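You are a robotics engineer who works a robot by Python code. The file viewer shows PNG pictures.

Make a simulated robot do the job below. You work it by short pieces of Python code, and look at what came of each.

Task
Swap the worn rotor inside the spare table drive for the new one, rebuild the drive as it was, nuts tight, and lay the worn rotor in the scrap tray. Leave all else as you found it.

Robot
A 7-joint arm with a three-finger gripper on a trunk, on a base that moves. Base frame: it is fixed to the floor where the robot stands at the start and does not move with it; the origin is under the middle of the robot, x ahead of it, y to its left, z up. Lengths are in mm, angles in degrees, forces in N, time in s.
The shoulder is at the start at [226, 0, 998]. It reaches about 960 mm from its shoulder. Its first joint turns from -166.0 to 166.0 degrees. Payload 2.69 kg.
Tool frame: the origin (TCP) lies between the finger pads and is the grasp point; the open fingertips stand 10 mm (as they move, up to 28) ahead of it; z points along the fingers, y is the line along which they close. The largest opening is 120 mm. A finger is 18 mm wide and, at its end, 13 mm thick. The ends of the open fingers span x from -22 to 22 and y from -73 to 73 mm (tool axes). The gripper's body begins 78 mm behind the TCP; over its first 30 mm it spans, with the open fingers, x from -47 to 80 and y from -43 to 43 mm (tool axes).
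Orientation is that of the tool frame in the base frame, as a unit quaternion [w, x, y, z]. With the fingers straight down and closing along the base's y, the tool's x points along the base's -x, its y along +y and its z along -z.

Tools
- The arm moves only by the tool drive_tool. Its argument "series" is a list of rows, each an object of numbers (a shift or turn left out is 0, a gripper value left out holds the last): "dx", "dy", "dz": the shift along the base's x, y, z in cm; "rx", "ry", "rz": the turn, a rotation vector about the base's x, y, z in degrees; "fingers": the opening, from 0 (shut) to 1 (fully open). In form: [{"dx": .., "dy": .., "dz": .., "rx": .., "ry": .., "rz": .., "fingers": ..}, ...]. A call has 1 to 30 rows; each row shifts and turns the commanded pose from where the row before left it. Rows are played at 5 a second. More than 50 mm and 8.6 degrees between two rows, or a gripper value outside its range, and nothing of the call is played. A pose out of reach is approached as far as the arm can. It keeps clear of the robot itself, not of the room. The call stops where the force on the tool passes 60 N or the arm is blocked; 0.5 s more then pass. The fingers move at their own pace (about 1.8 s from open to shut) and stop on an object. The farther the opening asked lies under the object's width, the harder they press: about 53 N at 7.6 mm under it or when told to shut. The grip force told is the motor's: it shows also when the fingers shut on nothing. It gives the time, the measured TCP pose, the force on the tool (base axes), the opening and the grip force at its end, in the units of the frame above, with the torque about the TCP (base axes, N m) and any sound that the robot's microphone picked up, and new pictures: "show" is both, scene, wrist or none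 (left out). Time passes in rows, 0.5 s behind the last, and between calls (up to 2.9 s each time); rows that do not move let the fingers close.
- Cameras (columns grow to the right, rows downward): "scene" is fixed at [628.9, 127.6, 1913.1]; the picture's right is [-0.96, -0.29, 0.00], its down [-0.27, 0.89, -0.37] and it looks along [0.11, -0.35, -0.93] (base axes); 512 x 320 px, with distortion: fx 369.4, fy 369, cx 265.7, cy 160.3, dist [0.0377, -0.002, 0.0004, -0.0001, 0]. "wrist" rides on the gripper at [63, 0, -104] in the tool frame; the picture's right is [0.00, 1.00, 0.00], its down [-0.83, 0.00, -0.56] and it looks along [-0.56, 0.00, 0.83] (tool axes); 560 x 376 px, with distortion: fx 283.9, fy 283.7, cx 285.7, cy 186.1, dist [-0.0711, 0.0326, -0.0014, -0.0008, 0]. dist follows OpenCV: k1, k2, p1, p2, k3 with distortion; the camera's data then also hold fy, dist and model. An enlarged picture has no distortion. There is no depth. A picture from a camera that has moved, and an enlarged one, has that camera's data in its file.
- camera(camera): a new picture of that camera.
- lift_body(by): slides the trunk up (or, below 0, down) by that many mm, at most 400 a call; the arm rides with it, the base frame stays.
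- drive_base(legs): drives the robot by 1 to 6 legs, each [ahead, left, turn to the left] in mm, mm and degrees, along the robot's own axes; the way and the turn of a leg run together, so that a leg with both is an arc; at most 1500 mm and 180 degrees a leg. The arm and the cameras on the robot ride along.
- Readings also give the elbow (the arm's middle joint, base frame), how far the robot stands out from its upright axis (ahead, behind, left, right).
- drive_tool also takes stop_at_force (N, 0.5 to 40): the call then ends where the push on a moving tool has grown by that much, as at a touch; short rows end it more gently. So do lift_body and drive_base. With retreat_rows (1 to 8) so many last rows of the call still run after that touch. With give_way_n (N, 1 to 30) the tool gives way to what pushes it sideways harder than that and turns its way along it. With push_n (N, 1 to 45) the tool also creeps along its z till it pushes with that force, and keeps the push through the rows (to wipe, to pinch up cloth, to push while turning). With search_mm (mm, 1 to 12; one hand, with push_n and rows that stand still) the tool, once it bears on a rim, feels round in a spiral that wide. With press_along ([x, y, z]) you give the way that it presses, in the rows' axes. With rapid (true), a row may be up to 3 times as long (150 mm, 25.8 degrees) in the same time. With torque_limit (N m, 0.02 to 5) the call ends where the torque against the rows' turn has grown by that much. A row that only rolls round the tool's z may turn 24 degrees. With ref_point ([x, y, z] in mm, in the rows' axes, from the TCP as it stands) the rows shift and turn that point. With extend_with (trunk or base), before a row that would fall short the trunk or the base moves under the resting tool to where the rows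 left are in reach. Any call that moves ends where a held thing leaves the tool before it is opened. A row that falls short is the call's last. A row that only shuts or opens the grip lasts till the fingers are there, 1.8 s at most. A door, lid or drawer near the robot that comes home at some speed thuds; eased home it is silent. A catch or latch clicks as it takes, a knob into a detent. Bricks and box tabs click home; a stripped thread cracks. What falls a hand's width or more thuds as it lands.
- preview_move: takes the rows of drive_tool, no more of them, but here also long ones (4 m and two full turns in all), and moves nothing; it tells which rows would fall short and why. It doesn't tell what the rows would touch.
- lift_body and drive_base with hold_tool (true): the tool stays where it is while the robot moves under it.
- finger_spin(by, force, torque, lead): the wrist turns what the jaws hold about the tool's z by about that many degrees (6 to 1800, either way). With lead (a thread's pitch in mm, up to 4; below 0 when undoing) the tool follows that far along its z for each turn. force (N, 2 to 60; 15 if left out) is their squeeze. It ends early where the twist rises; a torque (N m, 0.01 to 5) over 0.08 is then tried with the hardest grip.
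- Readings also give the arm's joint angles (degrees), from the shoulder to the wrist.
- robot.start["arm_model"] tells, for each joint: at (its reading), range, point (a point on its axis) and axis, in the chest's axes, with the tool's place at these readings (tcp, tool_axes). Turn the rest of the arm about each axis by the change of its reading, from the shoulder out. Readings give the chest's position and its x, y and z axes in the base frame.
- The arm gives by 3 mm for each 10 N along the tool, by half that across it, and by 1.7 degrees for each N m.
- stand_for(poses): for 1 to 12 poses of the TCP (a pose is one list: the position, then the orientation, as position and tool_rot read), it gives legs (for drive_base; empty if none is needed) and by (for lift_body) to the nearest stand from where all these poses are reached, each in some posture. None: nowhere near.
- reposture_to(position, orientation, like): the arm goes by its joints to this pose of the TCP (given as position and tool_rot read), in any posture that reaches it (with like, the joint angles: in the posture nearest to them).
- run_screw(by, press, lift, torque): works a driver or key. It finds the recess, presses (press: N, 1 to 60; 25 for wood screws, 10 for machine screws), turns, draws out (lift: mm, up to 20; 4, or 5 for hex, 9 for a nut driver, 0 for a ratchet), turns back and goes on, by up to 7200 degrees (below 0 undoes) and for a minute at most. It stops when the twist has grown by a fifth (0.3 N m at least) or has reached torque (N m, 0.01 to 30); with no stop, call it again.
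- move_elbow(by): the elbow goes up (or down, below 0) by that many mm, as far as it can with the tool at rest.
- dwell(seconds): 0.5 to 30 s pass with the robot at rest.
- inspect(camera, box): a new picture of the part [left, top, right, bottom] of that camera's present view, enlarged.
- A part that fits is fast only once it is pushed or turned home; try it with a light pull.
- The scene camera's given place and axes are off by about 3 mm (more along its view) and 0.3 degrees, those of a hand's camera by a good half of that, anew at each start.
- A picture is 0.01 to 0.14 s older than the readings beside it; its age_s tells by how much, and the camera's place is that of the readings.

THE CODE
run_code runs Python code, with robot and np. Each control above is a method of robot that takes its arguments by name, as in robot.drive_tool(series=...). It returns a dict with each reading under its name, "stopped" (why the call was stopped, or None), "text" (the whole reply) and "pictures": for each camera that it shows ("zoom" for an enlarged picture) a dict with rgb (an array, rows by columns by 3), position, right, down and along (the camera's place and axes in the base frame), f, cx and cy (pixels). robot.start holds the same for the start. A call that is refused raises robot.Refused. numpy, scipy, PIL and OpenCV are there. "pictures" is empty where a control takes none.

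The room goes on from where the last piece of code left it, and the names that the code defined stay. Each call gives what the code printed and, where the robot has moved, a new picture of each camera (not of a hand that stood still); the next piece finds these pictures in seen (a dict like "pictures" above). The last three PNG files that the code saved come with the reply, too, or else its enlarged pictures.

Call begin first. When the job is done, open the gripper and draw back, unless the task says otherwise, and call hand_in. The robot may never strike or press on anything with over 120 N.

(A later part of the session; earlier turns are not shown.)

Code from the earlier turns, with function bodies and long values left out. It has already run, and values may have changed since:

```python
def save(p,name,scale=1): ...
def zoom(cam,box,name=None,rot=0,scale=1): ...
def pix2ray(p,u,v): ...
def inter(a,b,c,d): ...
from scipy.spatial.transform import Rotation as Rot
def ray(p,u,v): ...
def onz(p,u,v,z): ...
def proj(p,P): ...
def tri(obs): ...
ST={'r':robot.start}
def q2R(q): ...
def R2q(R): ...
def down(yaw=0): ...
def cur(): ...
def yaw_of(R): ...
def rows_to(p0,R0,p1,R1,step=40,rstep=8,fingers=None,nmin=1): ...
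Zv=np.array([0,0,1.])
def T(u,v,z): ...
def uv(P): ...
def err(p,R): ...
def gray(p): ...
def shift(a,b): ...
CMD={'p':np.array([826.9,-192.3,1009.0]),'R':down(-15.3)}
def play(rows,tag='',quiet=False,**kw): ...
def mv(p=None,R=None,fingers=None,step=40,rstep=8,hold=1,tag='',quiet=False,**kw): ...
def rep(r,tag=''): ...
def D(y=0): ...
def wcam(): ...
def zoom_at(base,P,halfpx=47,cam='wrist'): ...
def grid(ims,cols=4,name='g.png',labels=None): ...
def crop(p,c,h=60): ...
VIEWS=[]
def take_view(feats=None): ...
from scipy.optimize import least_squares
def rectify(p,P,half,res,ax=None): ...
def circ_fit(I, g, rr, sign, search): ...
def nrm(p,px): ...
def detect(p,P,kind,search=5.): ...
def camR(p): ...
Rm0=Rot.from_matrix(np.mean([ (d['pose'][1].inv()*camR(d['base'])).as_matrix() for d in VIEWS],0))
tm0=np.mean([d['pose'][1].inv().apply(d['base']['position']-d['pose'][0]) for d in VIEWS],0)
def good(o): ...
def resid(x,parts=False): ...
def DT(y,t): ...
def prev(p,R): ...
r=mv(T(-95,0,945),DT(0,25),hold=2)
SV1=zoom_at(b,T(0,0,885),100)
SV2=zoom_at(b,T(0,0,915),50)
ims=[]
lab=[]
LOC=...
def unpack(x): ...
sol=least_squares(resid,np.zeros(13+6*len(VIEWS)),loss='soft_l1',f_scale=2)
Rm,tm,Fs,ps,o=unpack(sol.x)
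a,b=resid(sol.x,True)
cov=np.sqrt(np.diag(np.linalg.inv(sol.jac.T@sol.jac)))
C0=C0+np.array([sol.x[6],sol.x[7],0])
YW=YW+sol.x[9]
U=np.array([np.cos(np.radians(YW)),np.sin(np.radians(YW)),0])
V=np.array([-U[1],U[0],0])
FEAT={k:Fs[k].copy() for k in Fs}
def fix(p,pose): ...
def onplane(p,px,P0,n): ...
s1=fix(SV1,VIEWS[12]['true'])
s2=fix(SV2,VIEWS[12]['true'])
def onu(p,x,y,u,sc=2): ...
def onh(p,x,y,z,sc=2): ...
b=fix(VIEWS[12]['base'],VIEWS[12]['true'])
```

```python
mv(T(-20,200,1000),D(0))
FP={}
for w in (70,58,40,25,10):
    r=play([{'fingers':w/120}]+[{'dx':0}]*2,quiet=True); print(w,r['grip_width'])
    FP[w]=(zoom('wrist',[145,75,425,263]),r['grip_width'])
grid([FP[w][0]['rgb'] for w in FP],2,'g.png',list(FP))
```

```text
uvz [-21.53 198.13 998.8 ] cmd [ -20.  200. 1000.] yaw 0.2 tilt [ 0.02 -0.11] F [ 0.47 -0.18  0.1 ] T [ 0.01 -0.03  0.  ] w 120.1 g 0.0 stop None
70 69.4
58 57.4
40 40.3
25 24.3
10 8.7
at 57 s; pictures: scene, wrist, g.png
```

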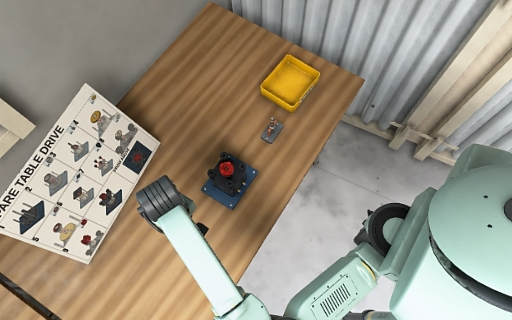

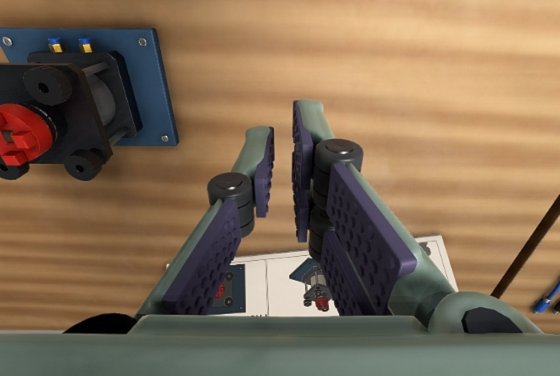

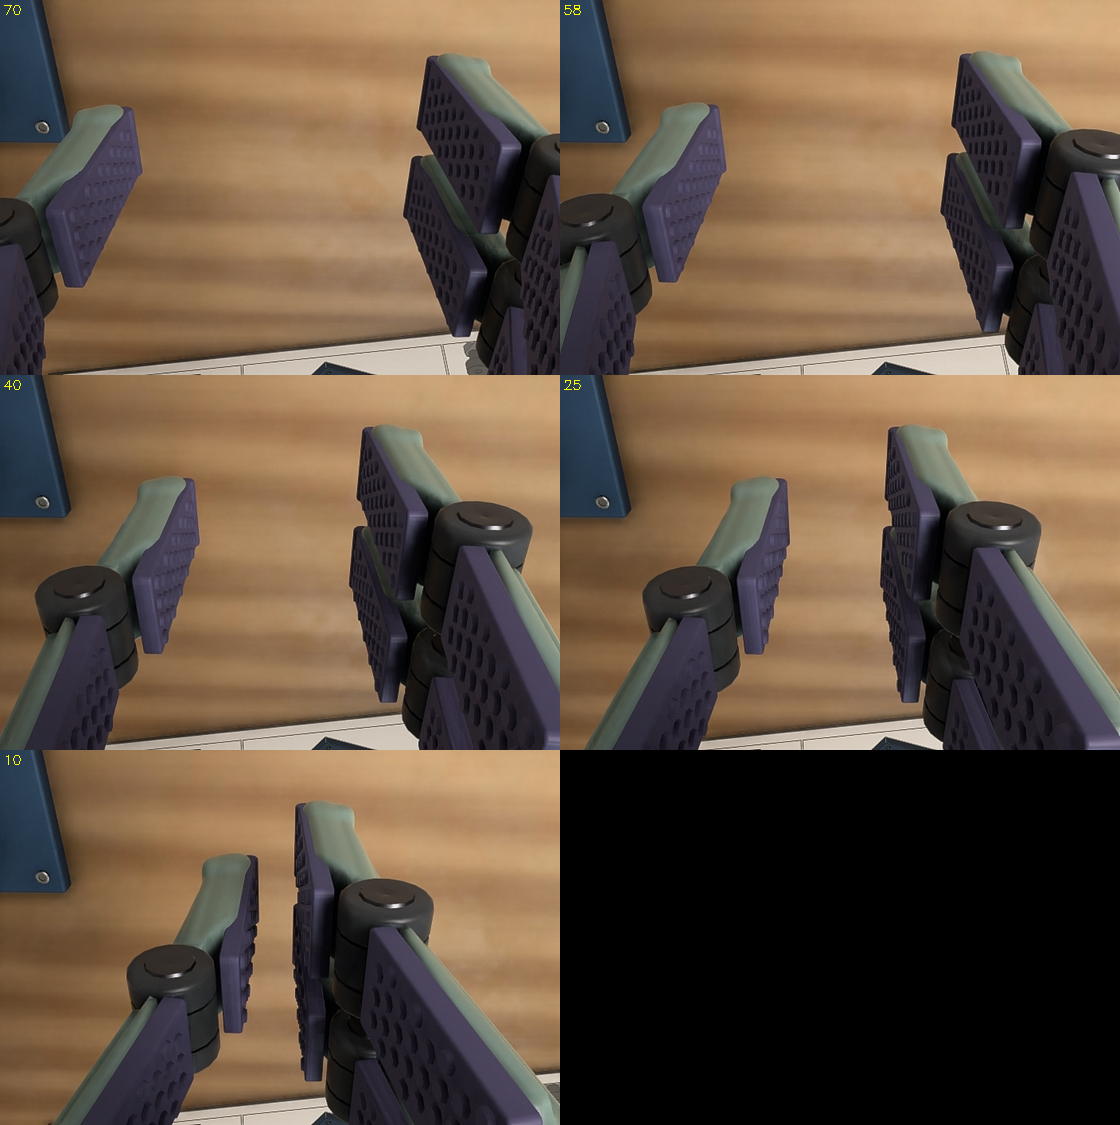

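```python
def grip(w,n=2,tag='',quiet=False):
    return play([{'fingers':float(np.clip(w/120,0,1))}]+[{'dx':0}]*n,tag=tag,quiet=quiet)
def touch(dz,f=3,step=1.0,tag='touch'):
    n=int(np.ceil(abs(dz)/step)); 
    r=play([{'dz':-dz/n/10} for _ in range(n)],tag=tag,stop_at_force=f); return r
TT={}
for w in (25,58,95):
    mv(T(-20,200,845),D(0),fingers=w/120,quiet=True); grip(w,quiet=True)
    mv(T(-20,200,834),D(0),quiet=True)
    r=touch(20,3,1.0,tag=f'w{w}')
    r=rep(robot.dwell(seconds=0.6)); TT[w]=(r['position'][2],r.get('mean force'))
mv(T(-20,200,900),D(0))
print(TT)
```

```text
w25 uvz [-21.96 199.68 828.4 ] cmd [-21.96 199.68 828.4 ] yaw 0.2 tilt [ 0.02 -0.11] F [-0.42  0.4  -0.3 ] T [ 0.02  0.   -0.01] w 24.8 g 0.0 stop stopped in row 8: the force on the tool changed by as much as was asked; the commanded pose now lies on the row's line, as far along as the tool got
    > stopped in row 8: the force on the tool changed by as much as was asked; the commanded pose now lies on the row's line, as far along as the tool got
 uvz [-21.96 199.68 828.4 ] cmd [-21.96 199.68 828.4 ] yaw 0.2 tilt [ 0.02 -0.11] F [ 0.18 -0.22  0.04] T [-0.02  0.   -0.03] w 24.8 g 0.2 stop None
w58 uvz [-18.86 200.12 827.8 ] cmd [-18.86 200.12 827.8 ] yaw -0.3 tilt [ 0.03 -0.23] F [ 0.62 -0.35  0.6 ] T [ 0.02 -0.04 -0.01] w 57.7 g 0.1 stop stopped in row 10: the force on the tool changed by as much as was asked; the commanded pose now lies on the row's line, as far along as the tool got
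    > stopped in row 10: the force on the tool changed by as much as was asked; the commanded pose now lies on the row's line, as far along as the tool got
 uvz [-18.77 200.14 827.8 ] cmd [-18.86 200.12 827.8 ] yaw -0.3 tilt [ 0.05 -0.34] F [-0.44 -0.15  0.18] T [0.   0.03 0.03] w 57.7 g 0.0 stop None
w95 uvz [-21.7  197.98 819.9 ] cmd [-21.7  197.98 819.9 ] yaw 0.3 tilt [-0.14  0.21] F [0.35 0.62 0.8 ] T [-0.09 -0.01  0.04] w 95.3 g 0.1 stop stopped in row 16: the force on the tool changed by as much as was asked; the commanded pose now lies on the row's line, as far along as the tool got
    > stopped in row 16: the force on the tool changed by as much as was asked; the commanded pose now lies on the row's line, as far along as the tool got
 uvz [-21.7  197.98 820.  ] cmd [-21.7  197.98 819.9 ] yaw 0.3 tilt [-0.14  0.21] F [-0.16  0.42  0.81] T [-0.02  0.    0.02] w 94.7 g 0.1 stop None
 uvz [-17.83 202.38 900.6 ] cmd [-20. 200. 900.] yaw -0.0 tilt [0.23 0.03] F [-0.68  0.23  0.1 ] T [0.01 0.02 0.02] w 94.7 g 0.1 stop None
{25: (828.4, [0.12, -0.26, 0.04]), 58: (827.8, [-0.47, -0.03, 0.18]), 95: (820.0, [-0.04, 0.45, 0.81])}
at 75 s; pictures: scene, wrist
```

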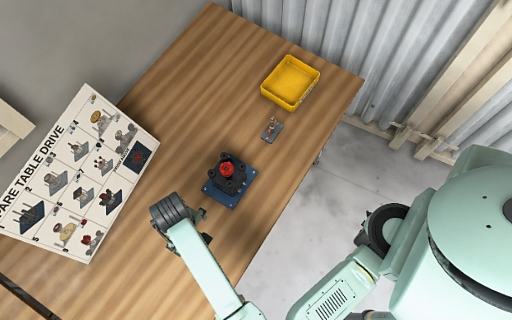

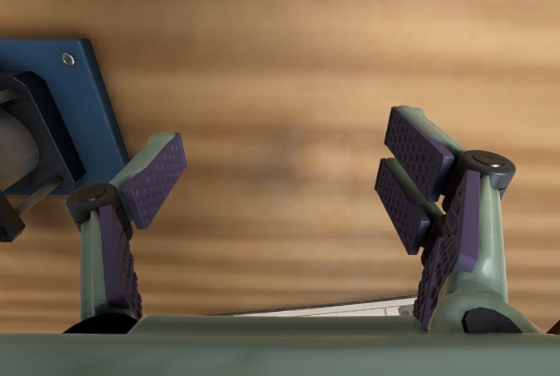

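```python
EXTRA={}
def locate(feats=None,show=None,verbose=False):
    b=wcam(); p0,R0=cur(); b=fix(b,(p0,R0)); obs=[]; ims=[]; lab=[]
    for k in (feats or FEAT):
        P=FEAT[k]; q=proj(b,P)[0]
        if not(3<q[0]<557 and 3<q[1]<312): continue
        z=fix(zoom_at(b,P),(p0,R0)); o=detect(z,P,k[0],search=3.)
        ok=o['score']>0.62 and o['e']<0.07 and o['r']>(3.75 if k[0]=='s' else 3.2) if k[0] in 'sn' else o['ok']
        ims.append(o['im']); lab.append('%s %.2f %s'%(k,o['score'],'ok' if ok else '--'))
        if ok: obs.append((P,o['n']))
    def res(x):
        p=p0+x[:3]; R=Rot.from_rotvec(np.radians(x[3:]))*R0; Rc=R*Rm; pc=p+R.apply(tm); a=[]
        for P,n in obs:
            c=Rc.inv().apply(P-pc); a+=list((c[:2]/c[2]-n)*c[2]/0.06)
        return np.array(a+list(x[:3]/0.55)+list(x[3:]/0.07))
    s=least_squares(res,np.zeros(6),loss='soft_l1',f_scale=2)
    pose=(p0+s.x[:3],Rot.from_rotvec(np.radians(s.x[3:]))*R0)
    if show and ims: grid(ims,8,show,lab)
    ST['pose']=pose; ST['base']=fix(b,pose); ST['nobs']=len(obs)
    z=pose[1].as_matrix()[:,2]
    if verbose: print('  loc n',len(obs),'uvz',uv(pose[0]),'-cmd',uv(pose[0])-uv(CMD['p']),'-read',uv(pose[0])-uv(p0),'yaw %.2f'%(yaw_of(pose[1])-YW),'tilt',np.degrees([z@U,z@V]),'res %.2f'%(np.sqrt(np.mean(s.fun[:2*len(obs)]**2))*0.06 if obs else 0))
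    return pose
mv(T(-20,200,1000),D(0),fingers=60/120,quiet=True)
mv(T(0,0,1010),D(0),quiet=True)
for z in (1000,990,985,980,975,970,971,973,975,980,990,1000,998,996,990):
    mv(T(0,0,z),quiet=True); print(z,end=''); locate(verbose=True,show='g.png')
```

```text
1000  loc n 8 uvz [  1.29   3.67 998.5 ] -cmd [ 1.29  3.67 -1.5 ] -read [-0.36 -0.42  0.2 ] yaw -0.16 tilt [0.09 0.04] res 0.05
990  loc n 8 uvz [  1.68   2.85 989.25] -cmd [ 1.68  2.85 -0.75] -read [-0.64  0.03 -0.05] yaw -0.15 tilt [0.09 0.14] res 0.05
985  loc n 8 uvz [  1.68   2.98 985.09] -cmd [1.68 2.98 0.09] -read [-0.79 -0.41 -0.61] yaw -0.12 tilt [0.09 0.12] res 0.05
980  loc n 7 uvz [  2.09   1.92 979.9 ] -cmd [ 2.09  1.92 -0.1 ] -read [-0.04  0.29 -0.7 ] yaw -0.13 tilt [0.12 0.1 ] res 0.04
975  loc n 6 uvz [  1.4    1.88 974.68] -cmd [ 1.4   1.88 -0.32] -read [-0.57  0.09 -0.52] yaw -0.12 tilt [0.13 0.09] res 0.05
970  loc n 6 uvz [  1.41   1.81 970.68] -cmd [1.41 1.81 0.68] -read [ 1.18 -0.33 -0.22] yaw -0.13 tilt [0.12 0.11] res 0.05
971  loc n 6 uvz [  0.84   2.77 971.71] -cmd [0.84 2.77 0.71] -read [-0.39 -1.   -0.49] yaw -0.11 tilt [0.15 0.1 ] res 0.05
973  loc n 6 uvz [  1.25   1.87 972.82] -cmd [ 1.25  1.87 -0.18] -read [ 0.32  0.05 -0.18] yaw -0.14 tilt [0.12 0.1 ] res 0.05
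975  loc n 6 uvz [  0.88   1.71 975.24] -cmd [0.88 1.71 0.24] -read [0.74 1.15 0.84] yaw -0.12 tilt [0.14 0.11] res 0.05
980  loc n 6 uvz [  0.91   1.82 980.25] -cmd [0.91 1.82 0.25] -read [-1.12  0.22  1.05] yaw -0.13 tilt [0.14 0.12] res 0.05
990  loc n 8 uvz [  0.08   1.18 989.56] -cmd [ 0.08  1.18 -0.44] -read [-1.29 -0.54  0.56] yaw -0.17 tilt [0.17 0.09] res 0.05
1000  loc n 8 uvz [  0.26   2.79 998.6 ] -cmd [ 0.26  2.79 -1.4 ] -read [ 0.46  0.25 -0.3 ] yaw -0.16 tilt [0.14 0.07] res 0.04
998  loc n 8 uvz [ -0.28   3.69 997.56] -cmd [-0.28  3.69 -0.44] -read [-0.58  0.7  -0.04] yaw -0.14 tilt [0.13 0.11] res 0.04
996  loc n 8 uvz [ -0.51   2.81 996.05] -cmd [-0.51  2.81  0.05] -read [ 0.17  0.4  -0.95] yaw -0.15 tilt [0.14 0.08] res 0.05
990  loc n 8 uvz [ -0.4    2.79 989.6 ] -cmd [-0.4   2.79 -0.4 ] -read [-0.64 -0.39 -0.7 ] yaw -0.13 tilt [0.08 0.11] res 0.04
at 86 s; pictures: scene, wrist, g.png
```

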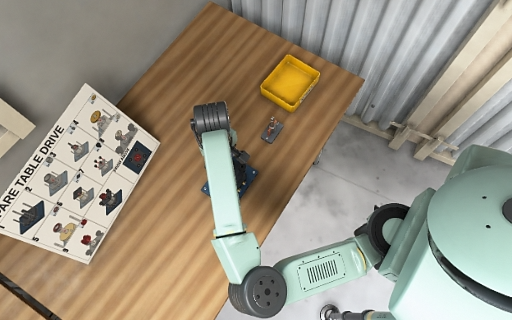

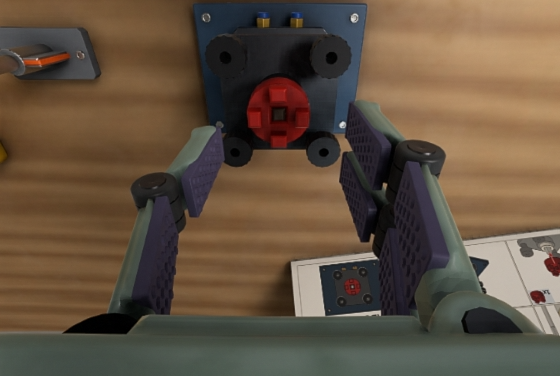

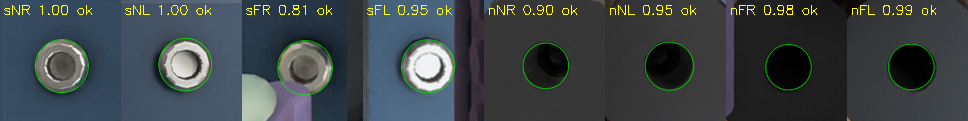

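```python
import re
CMD['p']=CMD['p']+0.7*U+2.4*V-0.3*Zv
def play(rows,tag='',quiet=False,**kw):
    r=robot.drive_tool(series=rows,**kw); ST['r']=r
    def adv(w,f=1):
        CMD['p']=CMD['p']+f*10*np.array([w.get('dx',0),w.get('dy',0),w.get('dz',0)])
        CMD['R']=Rot.from_rotvec(f*np.radians([w.get('rx',0),w.get('ry',0),w.get('rz',0)]))*CMD['R']
    if any(k in kw for k in('push_n','give_way_n')):
        CMD['p'],CMD['R']=cur()
    elif r['stopped']:
        m=re.search(r'in row (\d+)',r['stopped'])
        if m and 'on the row' in r['stopped']:
            k=int(m.group(1))
            for w in rows[:k-1]: adv(w)
            w=rows[k-1]; d=np.array([w.get('dx',0),w.get('dy',0),w.get('dz',0)],float)
            if np.linalg.norm(d)>0:
                d/=np.linalg.norm(d); CMD['p']=CMD['p']+d*((cur()[0]-CMD['p'])@d)
            else: CMD['R']=cur()[1]
        else: CMD['p'],CMD['R']=cur()
    else:
        for w in rows: adv(w)
    if not quiet or r['stopped']: rep(r,tag)
    return r
def rep(r,tag=''):
    ST['r']=r
    R=q2R(r['tool_rot']); z=R.as_matrix()[:,2]
    F=np.array(r.get('mean force',r['contact_force'])); Tq=np.array(r['wrist_torque'])
    print(tag,'uvz',uv(r['position']),'cmd',uv(CMD['p']),'yaw %.1f'%(yaw_of(R)-YW),'tilt',np.degrees([z@U,z@V]),'F',np.array([F@U,F@V,F[2]]),'T',np.array([Tq@U,Tq@V,Tq[2]]),'w',r['grip_width'],'g',r['grasp_force'],'STOP '+r['stopped'] if r['stopped'] else '')
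    for l in r['text'].split('\n'):
        k=l.split(':')[0]
        if k not in ('time','position','tool_rot','contact_force','wrist_torque','grip_width','grasp_force','joint angles','elbow','trunk travel left (down, up)','robot x, y, heading','stands out','chest position','chest axes','mean force','joints allow a turn about the tool\'s z of') and l.strip() and l!=r['stopped']: print('    >',l)
    return r
def servo(P,off=np.zeros(3),tol=0.45,n=5,feats=None,usez=True,gain=0.8):
    # bring tool point off (tool frame) to P
    for i in range(n+1):
        p,R=locate(feats); e=P-(p+R.apply(off))
        if not usez: e[2]=0
        z=R.as_matrix()[:,2]
        print('  servo n',ST['nobs'],'err',np.array([e@U,e@V,e[2]]),'yaw %.2f'%(yaw_of(R)-YW),'tilt',np.degrees([z@U,z@V]))
        if (np.hypot(e[0],e[1])<tol and abs(e[2])<1.0) or i==n: break
        mv(CMD['p']+gain*e,quiet=True)
    return e
mv(T(0,0,965),D(0),fingers=56/120,quiet=True)
servo(T(0,0,965))
r=mv(CMD['p']-Zv*26,step=4,stop_at_force=4)
locate(verbose=True,show='g.png')
save(zoom('wrist',[180,40,390,230]),'a.png',2)
```

```text
servo n 6 err [0.4  0.64 0.12] yaw -0.11 tilt [0.14 0.15]
  servo n 6 err [ 0.28  0.56 -0.82] yaw -0.10 tilt [0.14 0.11]
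  servo n 6 err [-0.72 -0.1   0.16] yaw -0.10 tilt [0.11 0.12]
  servo n 6 err [ 0.91 -0.26 -0.9 ] yaw -0.12 tilt [0.16 0.12]
  servo n 6 err [-0.75 -0.02  0.34] yaw -0.09 tilt [0.1  0.13]
  servo n 6 err [-0.22 -0.93  0.34] yaw -0.10 tilt [0.13 0.12]
 uvz [  1.65   0.35 938.1 ] cmd [  0.1    0.65 938.12] yaw -0.0 tilt [0.1  0.13] F [-0.52  0.38 -0.3 ] T [-0.01  0.02  0.01] w 56.0 g 0.4 
  loc n 5 uvz [  1.17  -0.01 937.82] -cmd [ 1.07 -0.66 -0.3 ] -read [-0.48 -0.37 -0.28] yaw -0.15 tilt [0.05 0.14] res 0.02
at 91 s; pictures: scene, wrist, g.png, a.png
```

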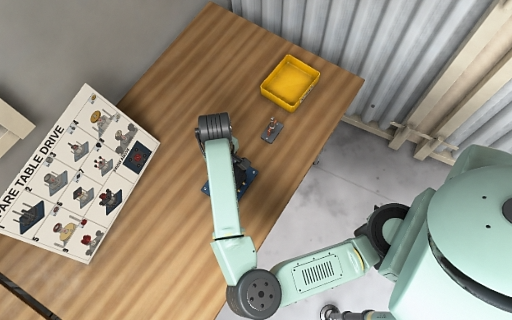

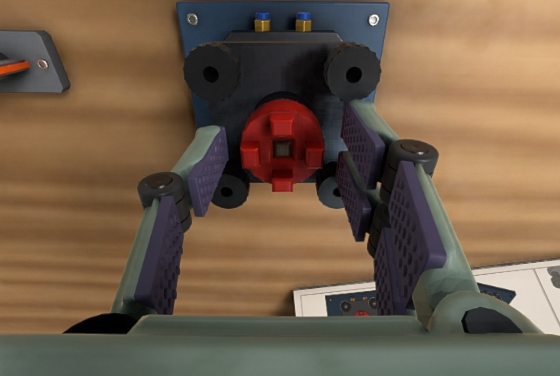

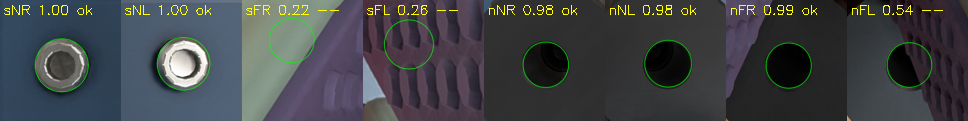

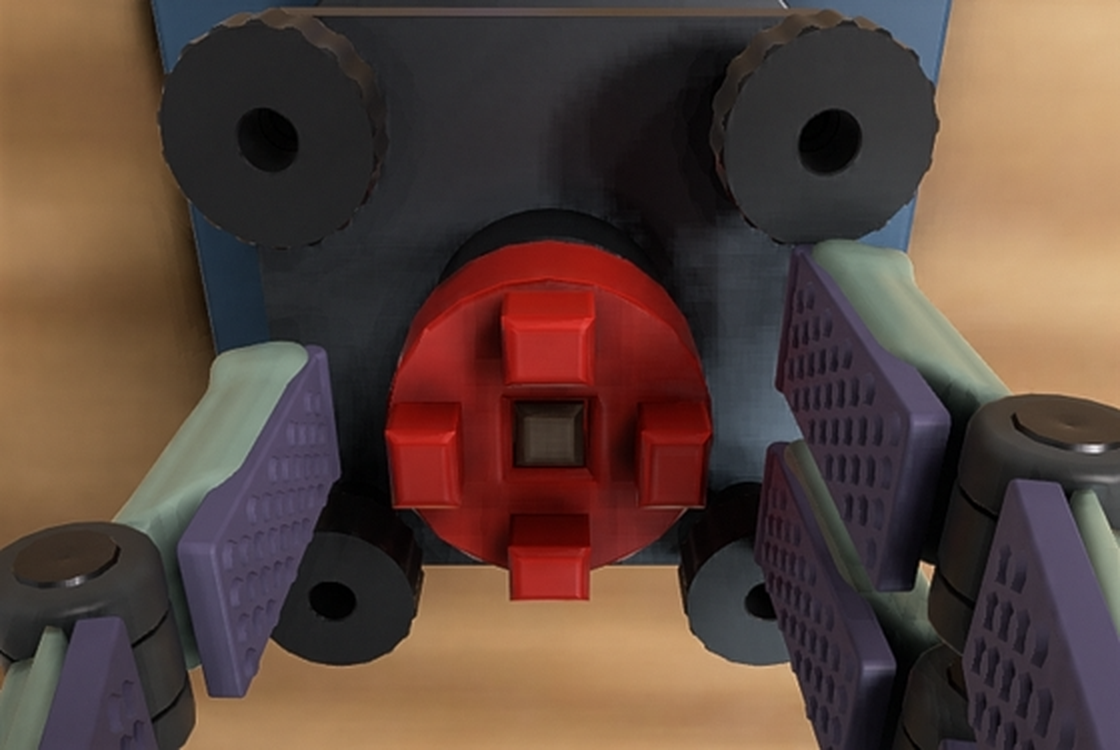

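```python
mv(CMD['p']-0.7*U+0.5*Zv,quiet=True)
grip(44,quiet=True); grip(36,n=3)
locate(verbose=True); REC={'coupling':ST['pose']}
REFC=zoom('wrist',[230,90,340,200]); 
for dz in (3,5,8):
    r=mv(CMD['p']+Zv*dz,step=1.5,stop_at_force=15,hold=2)
    if r['stopped']: break
locate(verbose=True)
save(zoom('wrist',[180,40,390,230]),'a.png',2)
```

```text
uvz [  0.16  -0.27 938.5 ] cmd [ -0.6    0.65 938.62] yaw -0.0 tilt [0.21 0.14] F [0.36 0.17 0.17] T [-0.01  0.03 -0.01] w 39.7 g 15.4 
  loc n 4 uvz [  0.09  -0.56 938.88] -cmd [ 0.7  -1.21  0.26] -read [-0.07 -0.29  0.38] yaw -0.13 tilt [0.1  0.13] res 0.03
 uvz [  0.58  -0.67 942.3 ] cmd [ -0.6    0.65 941.62] yaw -0.0 tilt [0.21 0.14] F [ 0.15 -0.1  -0.13] T [-0.01 -0.   -0.01] w 39.7 g 15.5 
 uvz [  1.37  -0.14 947.6 ] cmd [ -0.6    0.65 946.62] yaw -0.0 tilt [0.1  0.13] F [-0.06 -1.48 -0.41] T [-0.04 -0.03 -0.02] w 39.7 g 15.4 
 uvz [  0.88   0.14 954.3 ] cmd [ -0.6    0.65 954.62] yaw -0.0 tilt [0.21 0.14] F [-0.02  0.07 -0.38] T [ 0.01 -0.03 -0.01] w 39.7 g 15.3 
  loc n 4 uvz [ -0.42  -0.27 953.98] -cmd [ 0.18 -0.92 -0.64] -read [-1.3  -0.41 -0.32] yaw -0.10 tilt [0.14 0.13] res 0.05
at 99 s; pictures: scene, wrist, a.png
```

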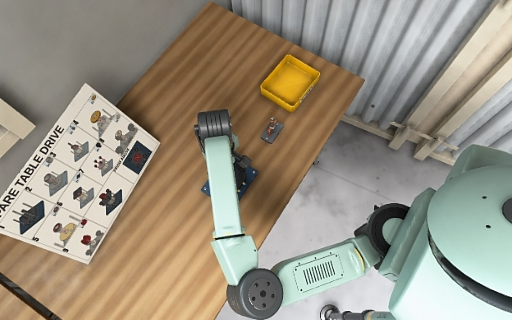

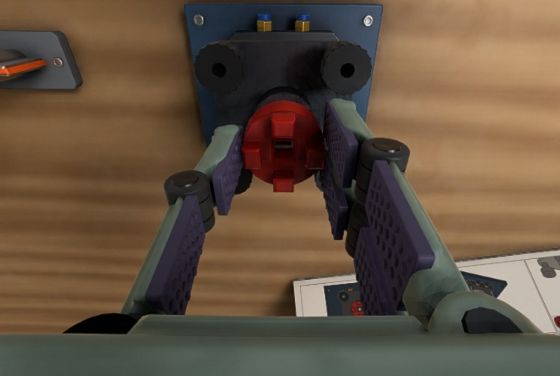

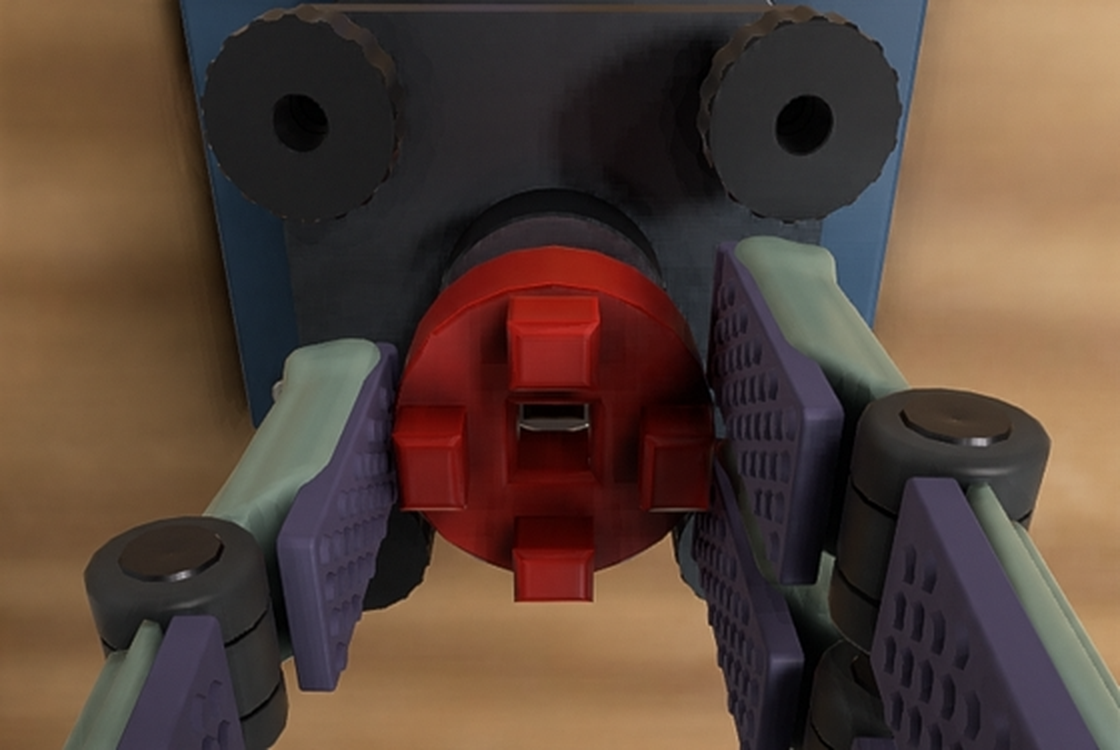

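```python
HAND={}; SLOT={}
HB=[220,70,350,200]
mv(CMD['p']+Zv*25,step=10,quiet=True)
HAND['coupling']=zoom('wrist',HB)
def setdown(name,u,v,ztouch,wopen,zsafe=975,yaw=0,f=3):
    mv(T(*uv(CMD['p'])[:2],zsafe),quiet=True,hold=0)
    mv(T(u,v,zsafe),D(yaw),quiet=True,hold=0)
    mv(T(u,v,ztouch+20),quiet=True,step=30)
    mv(T(u,v,ztouch+5),quiet=True,step=8)
    r=touch(10,f,0.8)
    if not r['stopped']: print('NO TOUCH'); return False
    SLOT[name]=dict(cmd=CMD['p'].copy(),R=CMD['R'],read=cur(),w=r['grip_width'],pic=zoom('wrist',HB))
    grip(r['grip_width']+3,n=1,quiet=True); grip(wopen,n=1)
    SLOT[name]['open']=zoom('wrist',HB)
    mv(CMD['p']+Zv*25,step=8,quiet=True)
    return True
setdown('coupling',90,150,833.6,56)
save(wcam(),'a.png')
mv(T(90,150,985),quiet=True); mv(T(-30,0,985),quiet=True); locate(verbose=True)
Zp=fix(zoom_at(ST['base'],T(0,0,905),50),ST['pose']); save(Zp,'b.png',2)
```

```text
touch uvz [ 89.92 149.7  832.3 ] cmd [ 90.  150.  832.3] yaw -0.2 tilt [0.23 0.03] F [-0.21 -0.37 -0.1 ] T [-0.   -0.02  0.02] w 39.7 g 14.7 STOP stopped in row 13: the force on the tool changed by as much as was asked; the commanded pose now lies on the row's line, as far along as the tool got
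 uvz [ 89.88 150.21 832.6 ] cmd [ 90.  150.  832.3] yaw -0.2 tilt [0.23 0.03] F [-0.27 -0.2  -0.32] T [ 0.01 -0.02  0.01] w 55.6 g 0.0 
  loc n 6 uvz [-30.9   -0.16 983.59] -cmd [-0.9  -0.16 -1.41] -read [ 0.28  0.47 -0.01] yaw -0.12 tilt [0.32 0.19] res 0.01
at 113 s; pictures: scene, wrist, a.png, b.png
```

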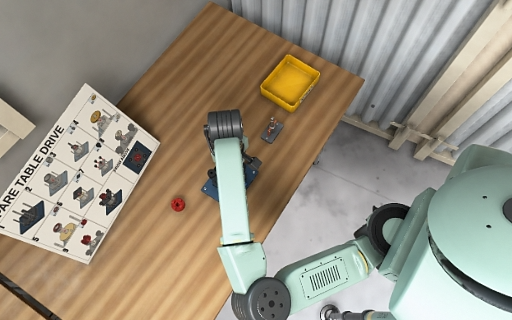

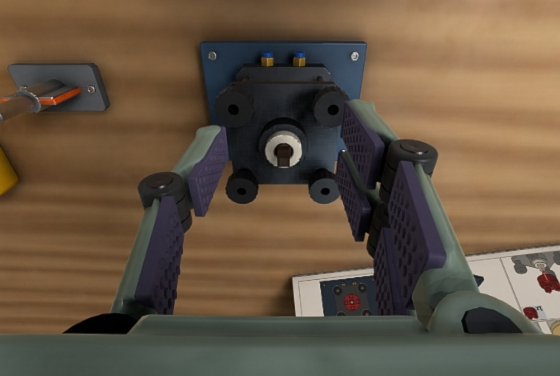

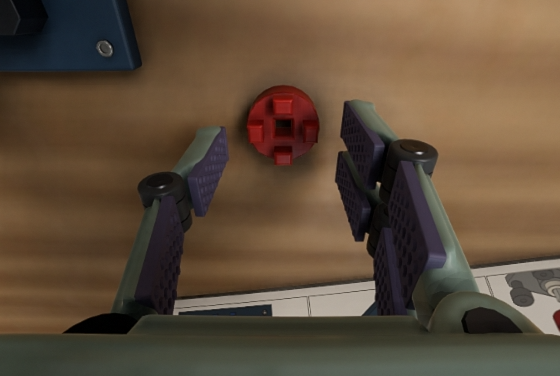

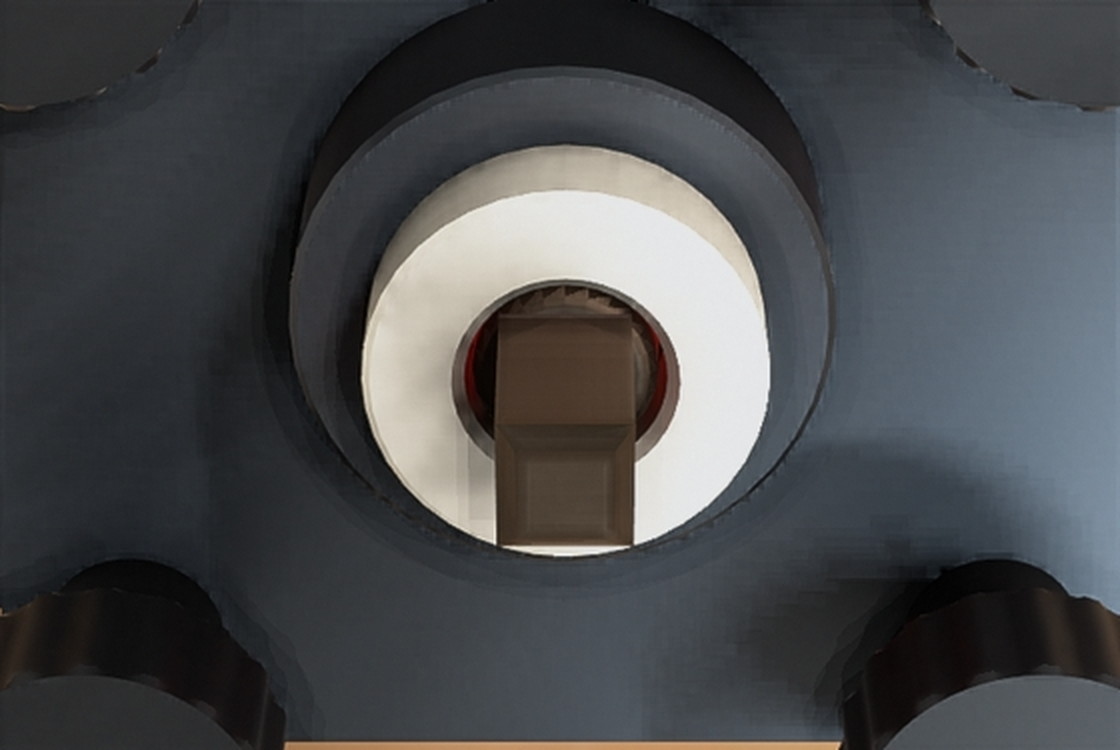

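```python
def px2(x,y,sc=2): return ((x+.5)/sc-.5,(y+.5)/sc-.5)
def ring_from(p,near,far,sc=2,u0=0):
    # near/far rim points on the centre line of a horizontal circle with centre u=u0 -> z,R
    best=None
    for z in np.arange(800,960,0.05):
        a=uv(onz(p,*px2(*near,sc),z)); b=uv(onz(p,*px2(*far,sc),z)); e=abs((a[0]+b[0])/2-u0)
        if best is None or e<best[0]: best=(e,z,(b[0]-a[0])/2)
    return np.array(best[1:])
print('spacer top',ring_from(Zp,(566,190),(566,555)))
print('boss top',ring_from(Zp,(566,67),(566,559)))
print('shaft top',ring_from(Zp,(566,424),(566,546)))
for z in (904,):
    print(onh(Zp,362,375,z),onh(Zp,771,375,z),onh(Zp,452,378,z),onh(Zp,681,378,z),onh(Zp,566,280,z))
print(onu(Zp,566,145,-13),onh(Zp,495,425,917),onh(Zp,636,425,917),onh(Zp,497,546,917),onh(Zp,634,546,917))
```

```text
spacer top [905.5   12.98]
boss top [897.75  17.84]
shaft top [919.45   4.18]
[  0.49 -12.87 904.  ] [  0.48  13.41 904.  ] [  0.71  -7.1  904.  ] [  0.7    7.63 904.  ] [ -6.2    0.24 904.  ]
[-13.     0.25 898.64] [ -2.82  -4.02 917.  ] [ -2.82   4.48 917.  ] [  5.6   -4.02 917.  ] [  5.6    4.45 917.  ]
at 113 s; pictures: none, as the robot has not moved
```

```python
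mv(T(0,0,965),D(45),fingers=33/120,quiet=True)
mv(T(0,0,945),step=8,quiet=True,stop_at_force=4)
servo(T(0,0,945),tol=0.6,n=3)
r=mv(CMD['p']-Zv*(ST['pose'][0][2]-927.6),step=2.5,stop_at_force=3,hold=2)
locate(verbose=True,show='g.png')
save(zoom('wrist',[180,40,390,230]),'a.png',2)
```

```text
servo n 4 err [ 0.01 -0.67  1.53] yaw 44.80 tilt [-0.15  0.27]
  servo n 4 err [-0.55  0.17  0.47] yaw 44.80 tilt [-0.11  0.23]
 uvz [ -0.05  -1.36 927.6 ] cmd [  0.01  -0.54 929.3 ] yaw 44.8 tilt [-0.02  0.26] F [-0.5  -0.16 -0.27] T [-0.05 -0.    0.02] w 32.7 g 0.1 
  loc n 4 uvz [ -0.63  -0.92 928.38] -cmd [-0.64 -0.38 -0.92] -read [-0.58  0.45  0.78] yaw 44.80 tilt [-0.12  0.24] res 0.02
at 118 s; pictures: scene, wrist, g.png, a.png
```

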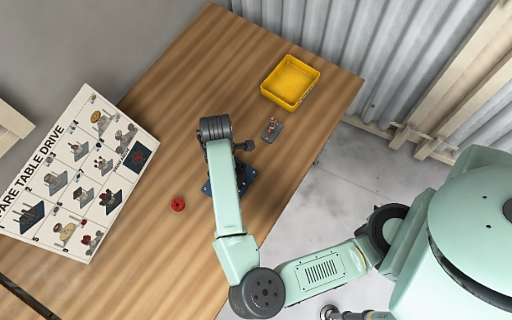

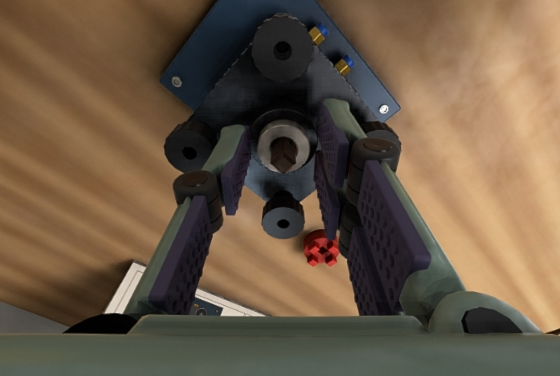

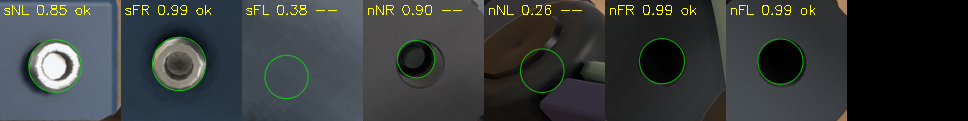

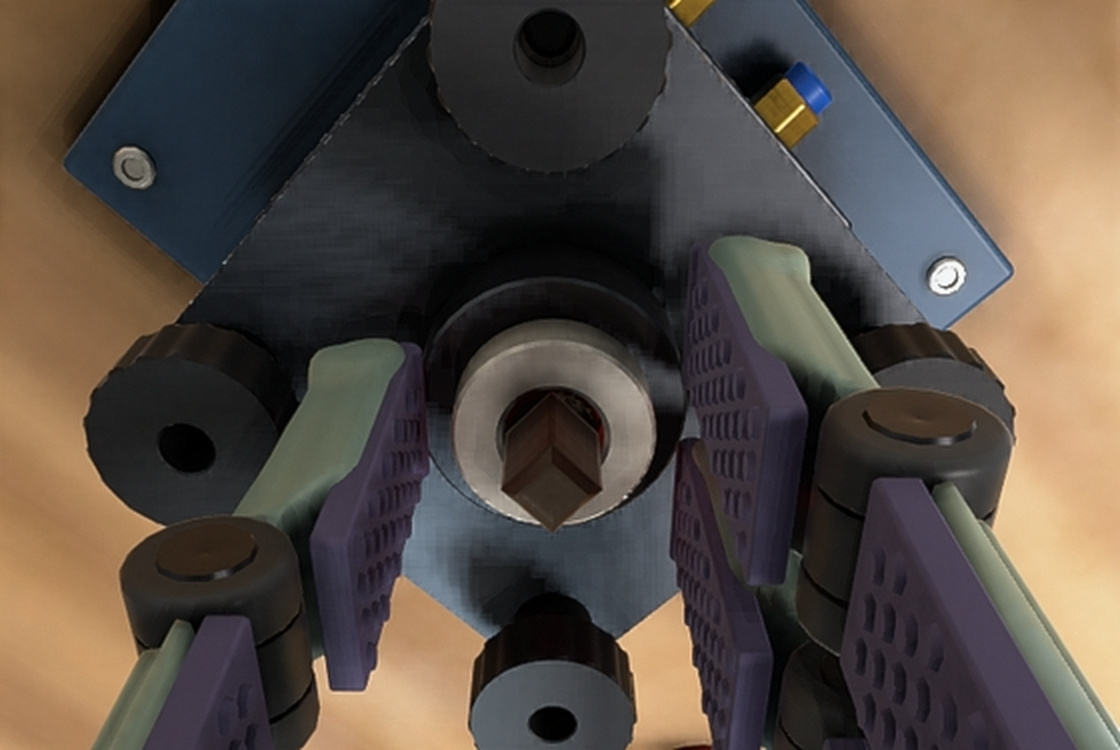

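```python
mv(CMD['p']+0.5*U+0.7*V-1.2*Zv,quiet=True,stop_at_force=3)
grip(22,n=3)
locate(verbose=True); REC['spacer']=ST['pose']
for dz in (4,8,12):
    r=mv(CMD['p']+Zv*dz,step=2,stop_at_force=10,hold=2)
    if r['stopped']: break
locate(verbose=True)
HAND['spacer']=zoom('wrist',HB,'a.png',scale=2)
```

```text
uvz [ -0.65  -0.7  928.9 ] cmd [  0.51   0.16 928.1 ] yaw 44.8 tilt [-0.02  0.26] F [ 0.19  0.08 -0.15] T [ 0.02 -0.    0.01] w 25.3 g 15.2 
  loc n 4 uvz [ -0.35  -0.37 927.85] -cmd [-0.86 -0.54 -0.25] -read [ 0.31  0.32 -1.05] yaw 44.80 tilt [-0.11  0.24] res 0.02
 uvz [ -0.73  -0.41 931.1 ] cmd [  0.51   0.16 932.1 ] yaw 44.8 tilt [-0.02  0.26] F [ 0.16 -0.38  0.03] T [-0.01 -0.02  0.02] w 25.3 g 15.8 
 uvz [ -0.44   0.4  939.9 ] cmd [  0.51   0.16 940.1 ] yaw 44.8 tilt [-0.02  0.26] F [0.02 0.06 0.17] T [-0.01  0.03  0.  ] w 25.3 g 15.4 
 uvz [  0.06  -0.29 952.3 ] cmd [  0.51   0.16 952.1 ] yaw 44.8 tilt [-0.02  0.26] F [-0.06  0.03  0.18] T [ 0.01 -0.01 -0.04] w 25.3 g 15.0 
  loc n 5 uvz [ -0.34  -0.27 951.86] -cmd [-0.85 -0.43 -0.23] -read [-0.4   0.02 -0.44] yaw 44.80 tilt [-0.12  0.24] res 0.04
at 125 s; pictures: scene, wrist, a.png
```

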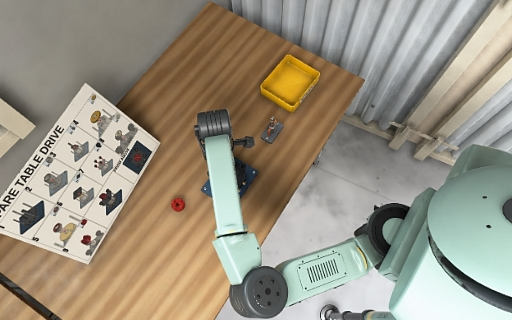

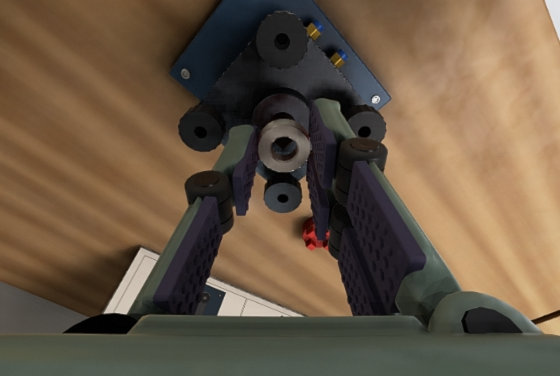

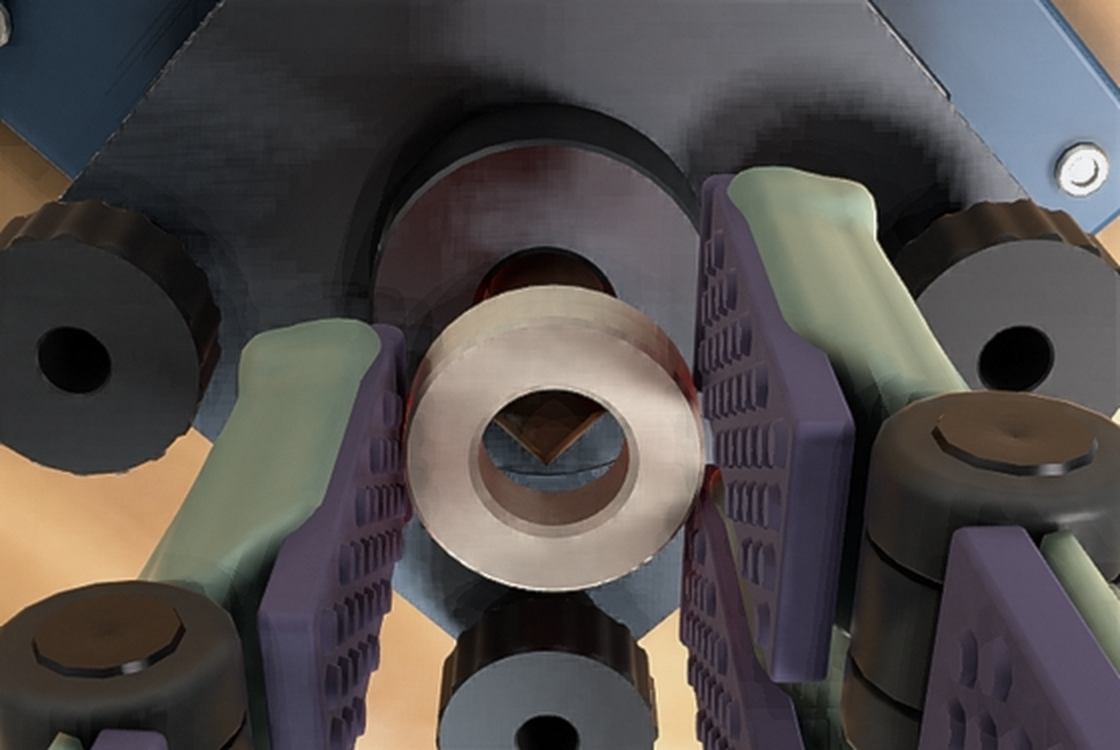

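```python
def setdown(name,u,v,ztouch,wopen,zsafe=975,yaw=0,f=3,pre=4):
    mv(CMD['p']*[1,1,0]+Zv*zsafe,quiet=True,hold=0)
    mv(T(u,v,zsafe),D(yaw),quiet=True,hold=0)
    mv(T(u,v,ztouch+20),quiet=True,step=30)
    mv(T(u,v,ztouch+pre),quiet=True,step=8)
    r=touch(pre+8,f,0.7)
    if not r['stopped']: print('NO TOUCH'); return False
    SLOT[name]=dict(cmd=CMD['p'].copy(),R=CMD['R'],read=cur(),w=r['grip_width'],pic=zoom('wrist',HB))
    grip(r['grip_width']+3,n=1,quiet=True); grip(wopen,n=1)
    SLOT[name]['open']=zoom('wrist',HB)
    mv(CMD['p']+Zv*25,step=8,quiet=True)
    return True
setdown('spacer',25,150,829.6,36)
save(wcam(),'a.png')
NUT={'nNL':(-32,32),'nNR':(-32,-32),'nFL':(32,32),'nFR':(32,-32)}
mv(T(25,150,975),quiet=True,hold=0); mv(T(-32,32,965),D(0),quiet=True)
mv(T(-32,32,945),step=8,quiet=True)
servo(T(-32,32,945),tol=0.6,n=3)
r=mv(CMD['p']-Zv*(ST['pose'][0][2]-927.8),step=2.5,stop_at_force=3,hold=2)
locate(verbose=True,show='g.png')
```

```text
touch uvz [ 24.58 149.99 829.3 ] cmd [ 25.  150.  829.3] yaw -0.0 tilt [0.44 0.18] F [-1.54 -0.43 -0.2 ] T [0.02 0.01 0.  ] w 25.3 g 14.7 STOP stopped in row 9: the force on the tool changed by as much as was asked; the commanded pose now lies on the row's line, as far along as the tool got
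 uvz [ 24.58 149.99 829.3 ] cmd [ 25.  150.  829.3] yaw -0.0 tilt [0.44 0.18] F [ 0.28 -0.17 -0.53] T [-0.01  0.01 -0.03] w 35.6 g 0.0 
  servo n 6 err [ 0.51 -1.11  2.23] yaw -0.10 tilt [0.2  0.35]
  servo n 5 err [-0.52  0.69 -0.22] yaw -0.10 tilt [0.26 0.3 ]
  servo n 6 err [ 0.94  0.15 -0.2 ] yaw -0.09 tilt [0.26 0.33]
  servo n 5 err [ 0.13 -0.32 -0.34] yaw -0.07 tilt [0.28 0.31]
 uvz [-32.58  31.45 928.7 ] cmd [-31.25  31.79 928.9 ] yaw -0.0 tilt [0.29 0.39] F [-0.02  0.24  0.06] T [-0.   -0.03  0.01] w 35.6 g 0.2 
  loc n 5 uvz [-31.76  32.14 928.09] -cmd [-0.5   0.35 -0.81] -read [ 0.83  0.68 -0.61] yaw -0.07 tilt [0.26 0.32] res 0.02
at 141 s; pictures: scene, wrist, a.png, g.png
```

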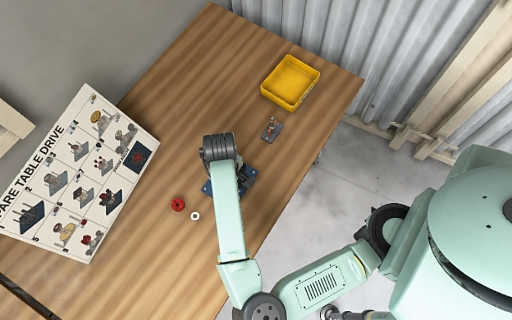

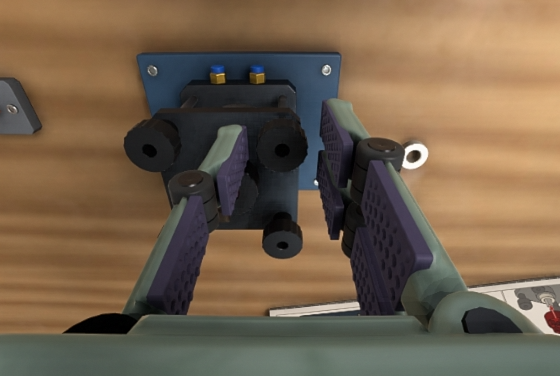

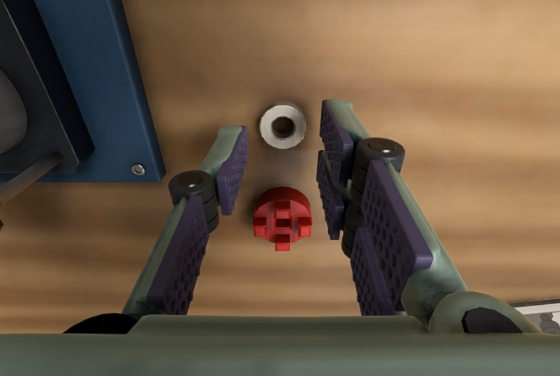

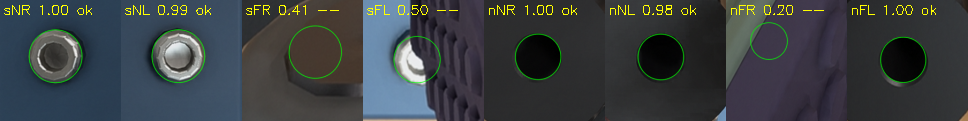

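```python
grip(15,n=3)
HAND['nut']=zoom('wrist',HB,'a.png',scale=2)
for i in range(8):
    r=play([{'rz':0.7}]+[{'dx':0}]*2)
for i in range(4):
    r=play([{'rz':4}]+[{'dx':0}]*2)
zoom('wrist',HB,'b.png',scale=2);
```

```text
uvz [-32.07  32.22 928.1 ] cmd [-31.25  31.79 928.9 ] yaw -0.2 tilt [0.31 0.27] F [ 0.32 -1.97  0.04] T [0.06 0.02 0.  ] w 23.9 g 43.6 
 uvz [-32.14  32.09 928.1 ] cmd [-31.25  31.79 928.9 ] yaw 0.3 tilt [0.18 0.37] F [ 2.17 -3.45 -0.07] T [ 0.08 -0.02 -0.08] w 23.9 g 43.6 
 uvz [-32.14  32.09 928.1 ] cmd [-31.25  31.79 928.9 ] yaw 1.1 tilt [0.29 0.39] F [ 2.04 -2.98  0.45] T [ 0.01  0.01 -0.07] w 23.9 g 43.7 
 uvz [-32.04  32.12 928.1 ] cmd [-31.25  31.79 928.9 ] yaw 1.9 tilt [0.17 0.37] F [-0.21 -1.12 -0.31] T [ 0.19 -0.   -0.05] w 23.9 g 43.9 
 uvz [-32.04  32.12 928.1 ] cmd [-31.25  31.79 928.9 ] yaw 2.4 tilt [0.19 0.26] F [-1.23 -0.69 -3.26] T [-0.11 -0.05 -0.04] w 23.9 g 44.0 
 uvz [-31.95  32.15 928.1 ] cmd [-31.25  31.79 928.9 ] yaw 3.3 tilt [0.08 0.24] F [-1.    0.28 -1.28] T [-0.    0.01 -0.08] w 23.9 g 43.0 
 uvz [-31.95  32.15 928.1 ] cmd [-31.25  31.79 928.9 ] yaw 3.8 tilt [0.07 0.25] F [-0.66 -0.12 -0.34] T [-0.01  0.01 -0.07] w 23.9 g 43.4 
 uvz [-31.95  32.15 928.1 ] cmd [-31.25  31.79 928.9 ] yaw 4.8 tilt [0.09 0.13] F [-0.65 -0.08  0.04] T [ 0.01 -0.02 -0.06] w 23.9 g 43.9 
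 uvz [-31.95  32.15 928.1 ] cmd [-31.25  31.79 928.9 ] yaw 5.1 tilt [-0.04  0.23] F [-3.   -1.15 -0.18] T [ 0.01 -0.02 -0.02] w 23.9 g 43.9 
 uvz [-31.85  32.17 928.1 ] cmd [-31.25  31.79 928.9 ] yaw 9.4 tilt [-0.02  0.11] F [-0.24 -0.09 -0.1 ] T [ 0.02  0.01 -0.07] w 23.9 g 43.6 
 uvz [-31.88  32.27 928.1 ] cmd [-31.25  31.79 928.9 ] yaw 13.4 tilt [-0.06  0.22] F [0.11 0.6  0.2 ] T [ 0.04  0.01 -0.06] w 23.9 g 43.2 
 uvz [-31.88  32.27 928.1 ] cmd [-31.25  31.79 928.9 ] yaw 17.3 tilt [-0.06  0.22] F [-0.18 -0.33  0.3 ] T [ 0.03  0.02 -0.07] w 23.9 g 43.9 
 uvz [-31.78  32.3  928.1 ] cmd [-31.25  31.79 928.9 ] yaw 21.4 tilt [-0.11  0.33] F [ 0.12 -0.09  2.96] T [-0.    0.01 -0.04] w 23.9 g 43.7
at 153 s; pictures: scene, wrist, a.png, b.png
```

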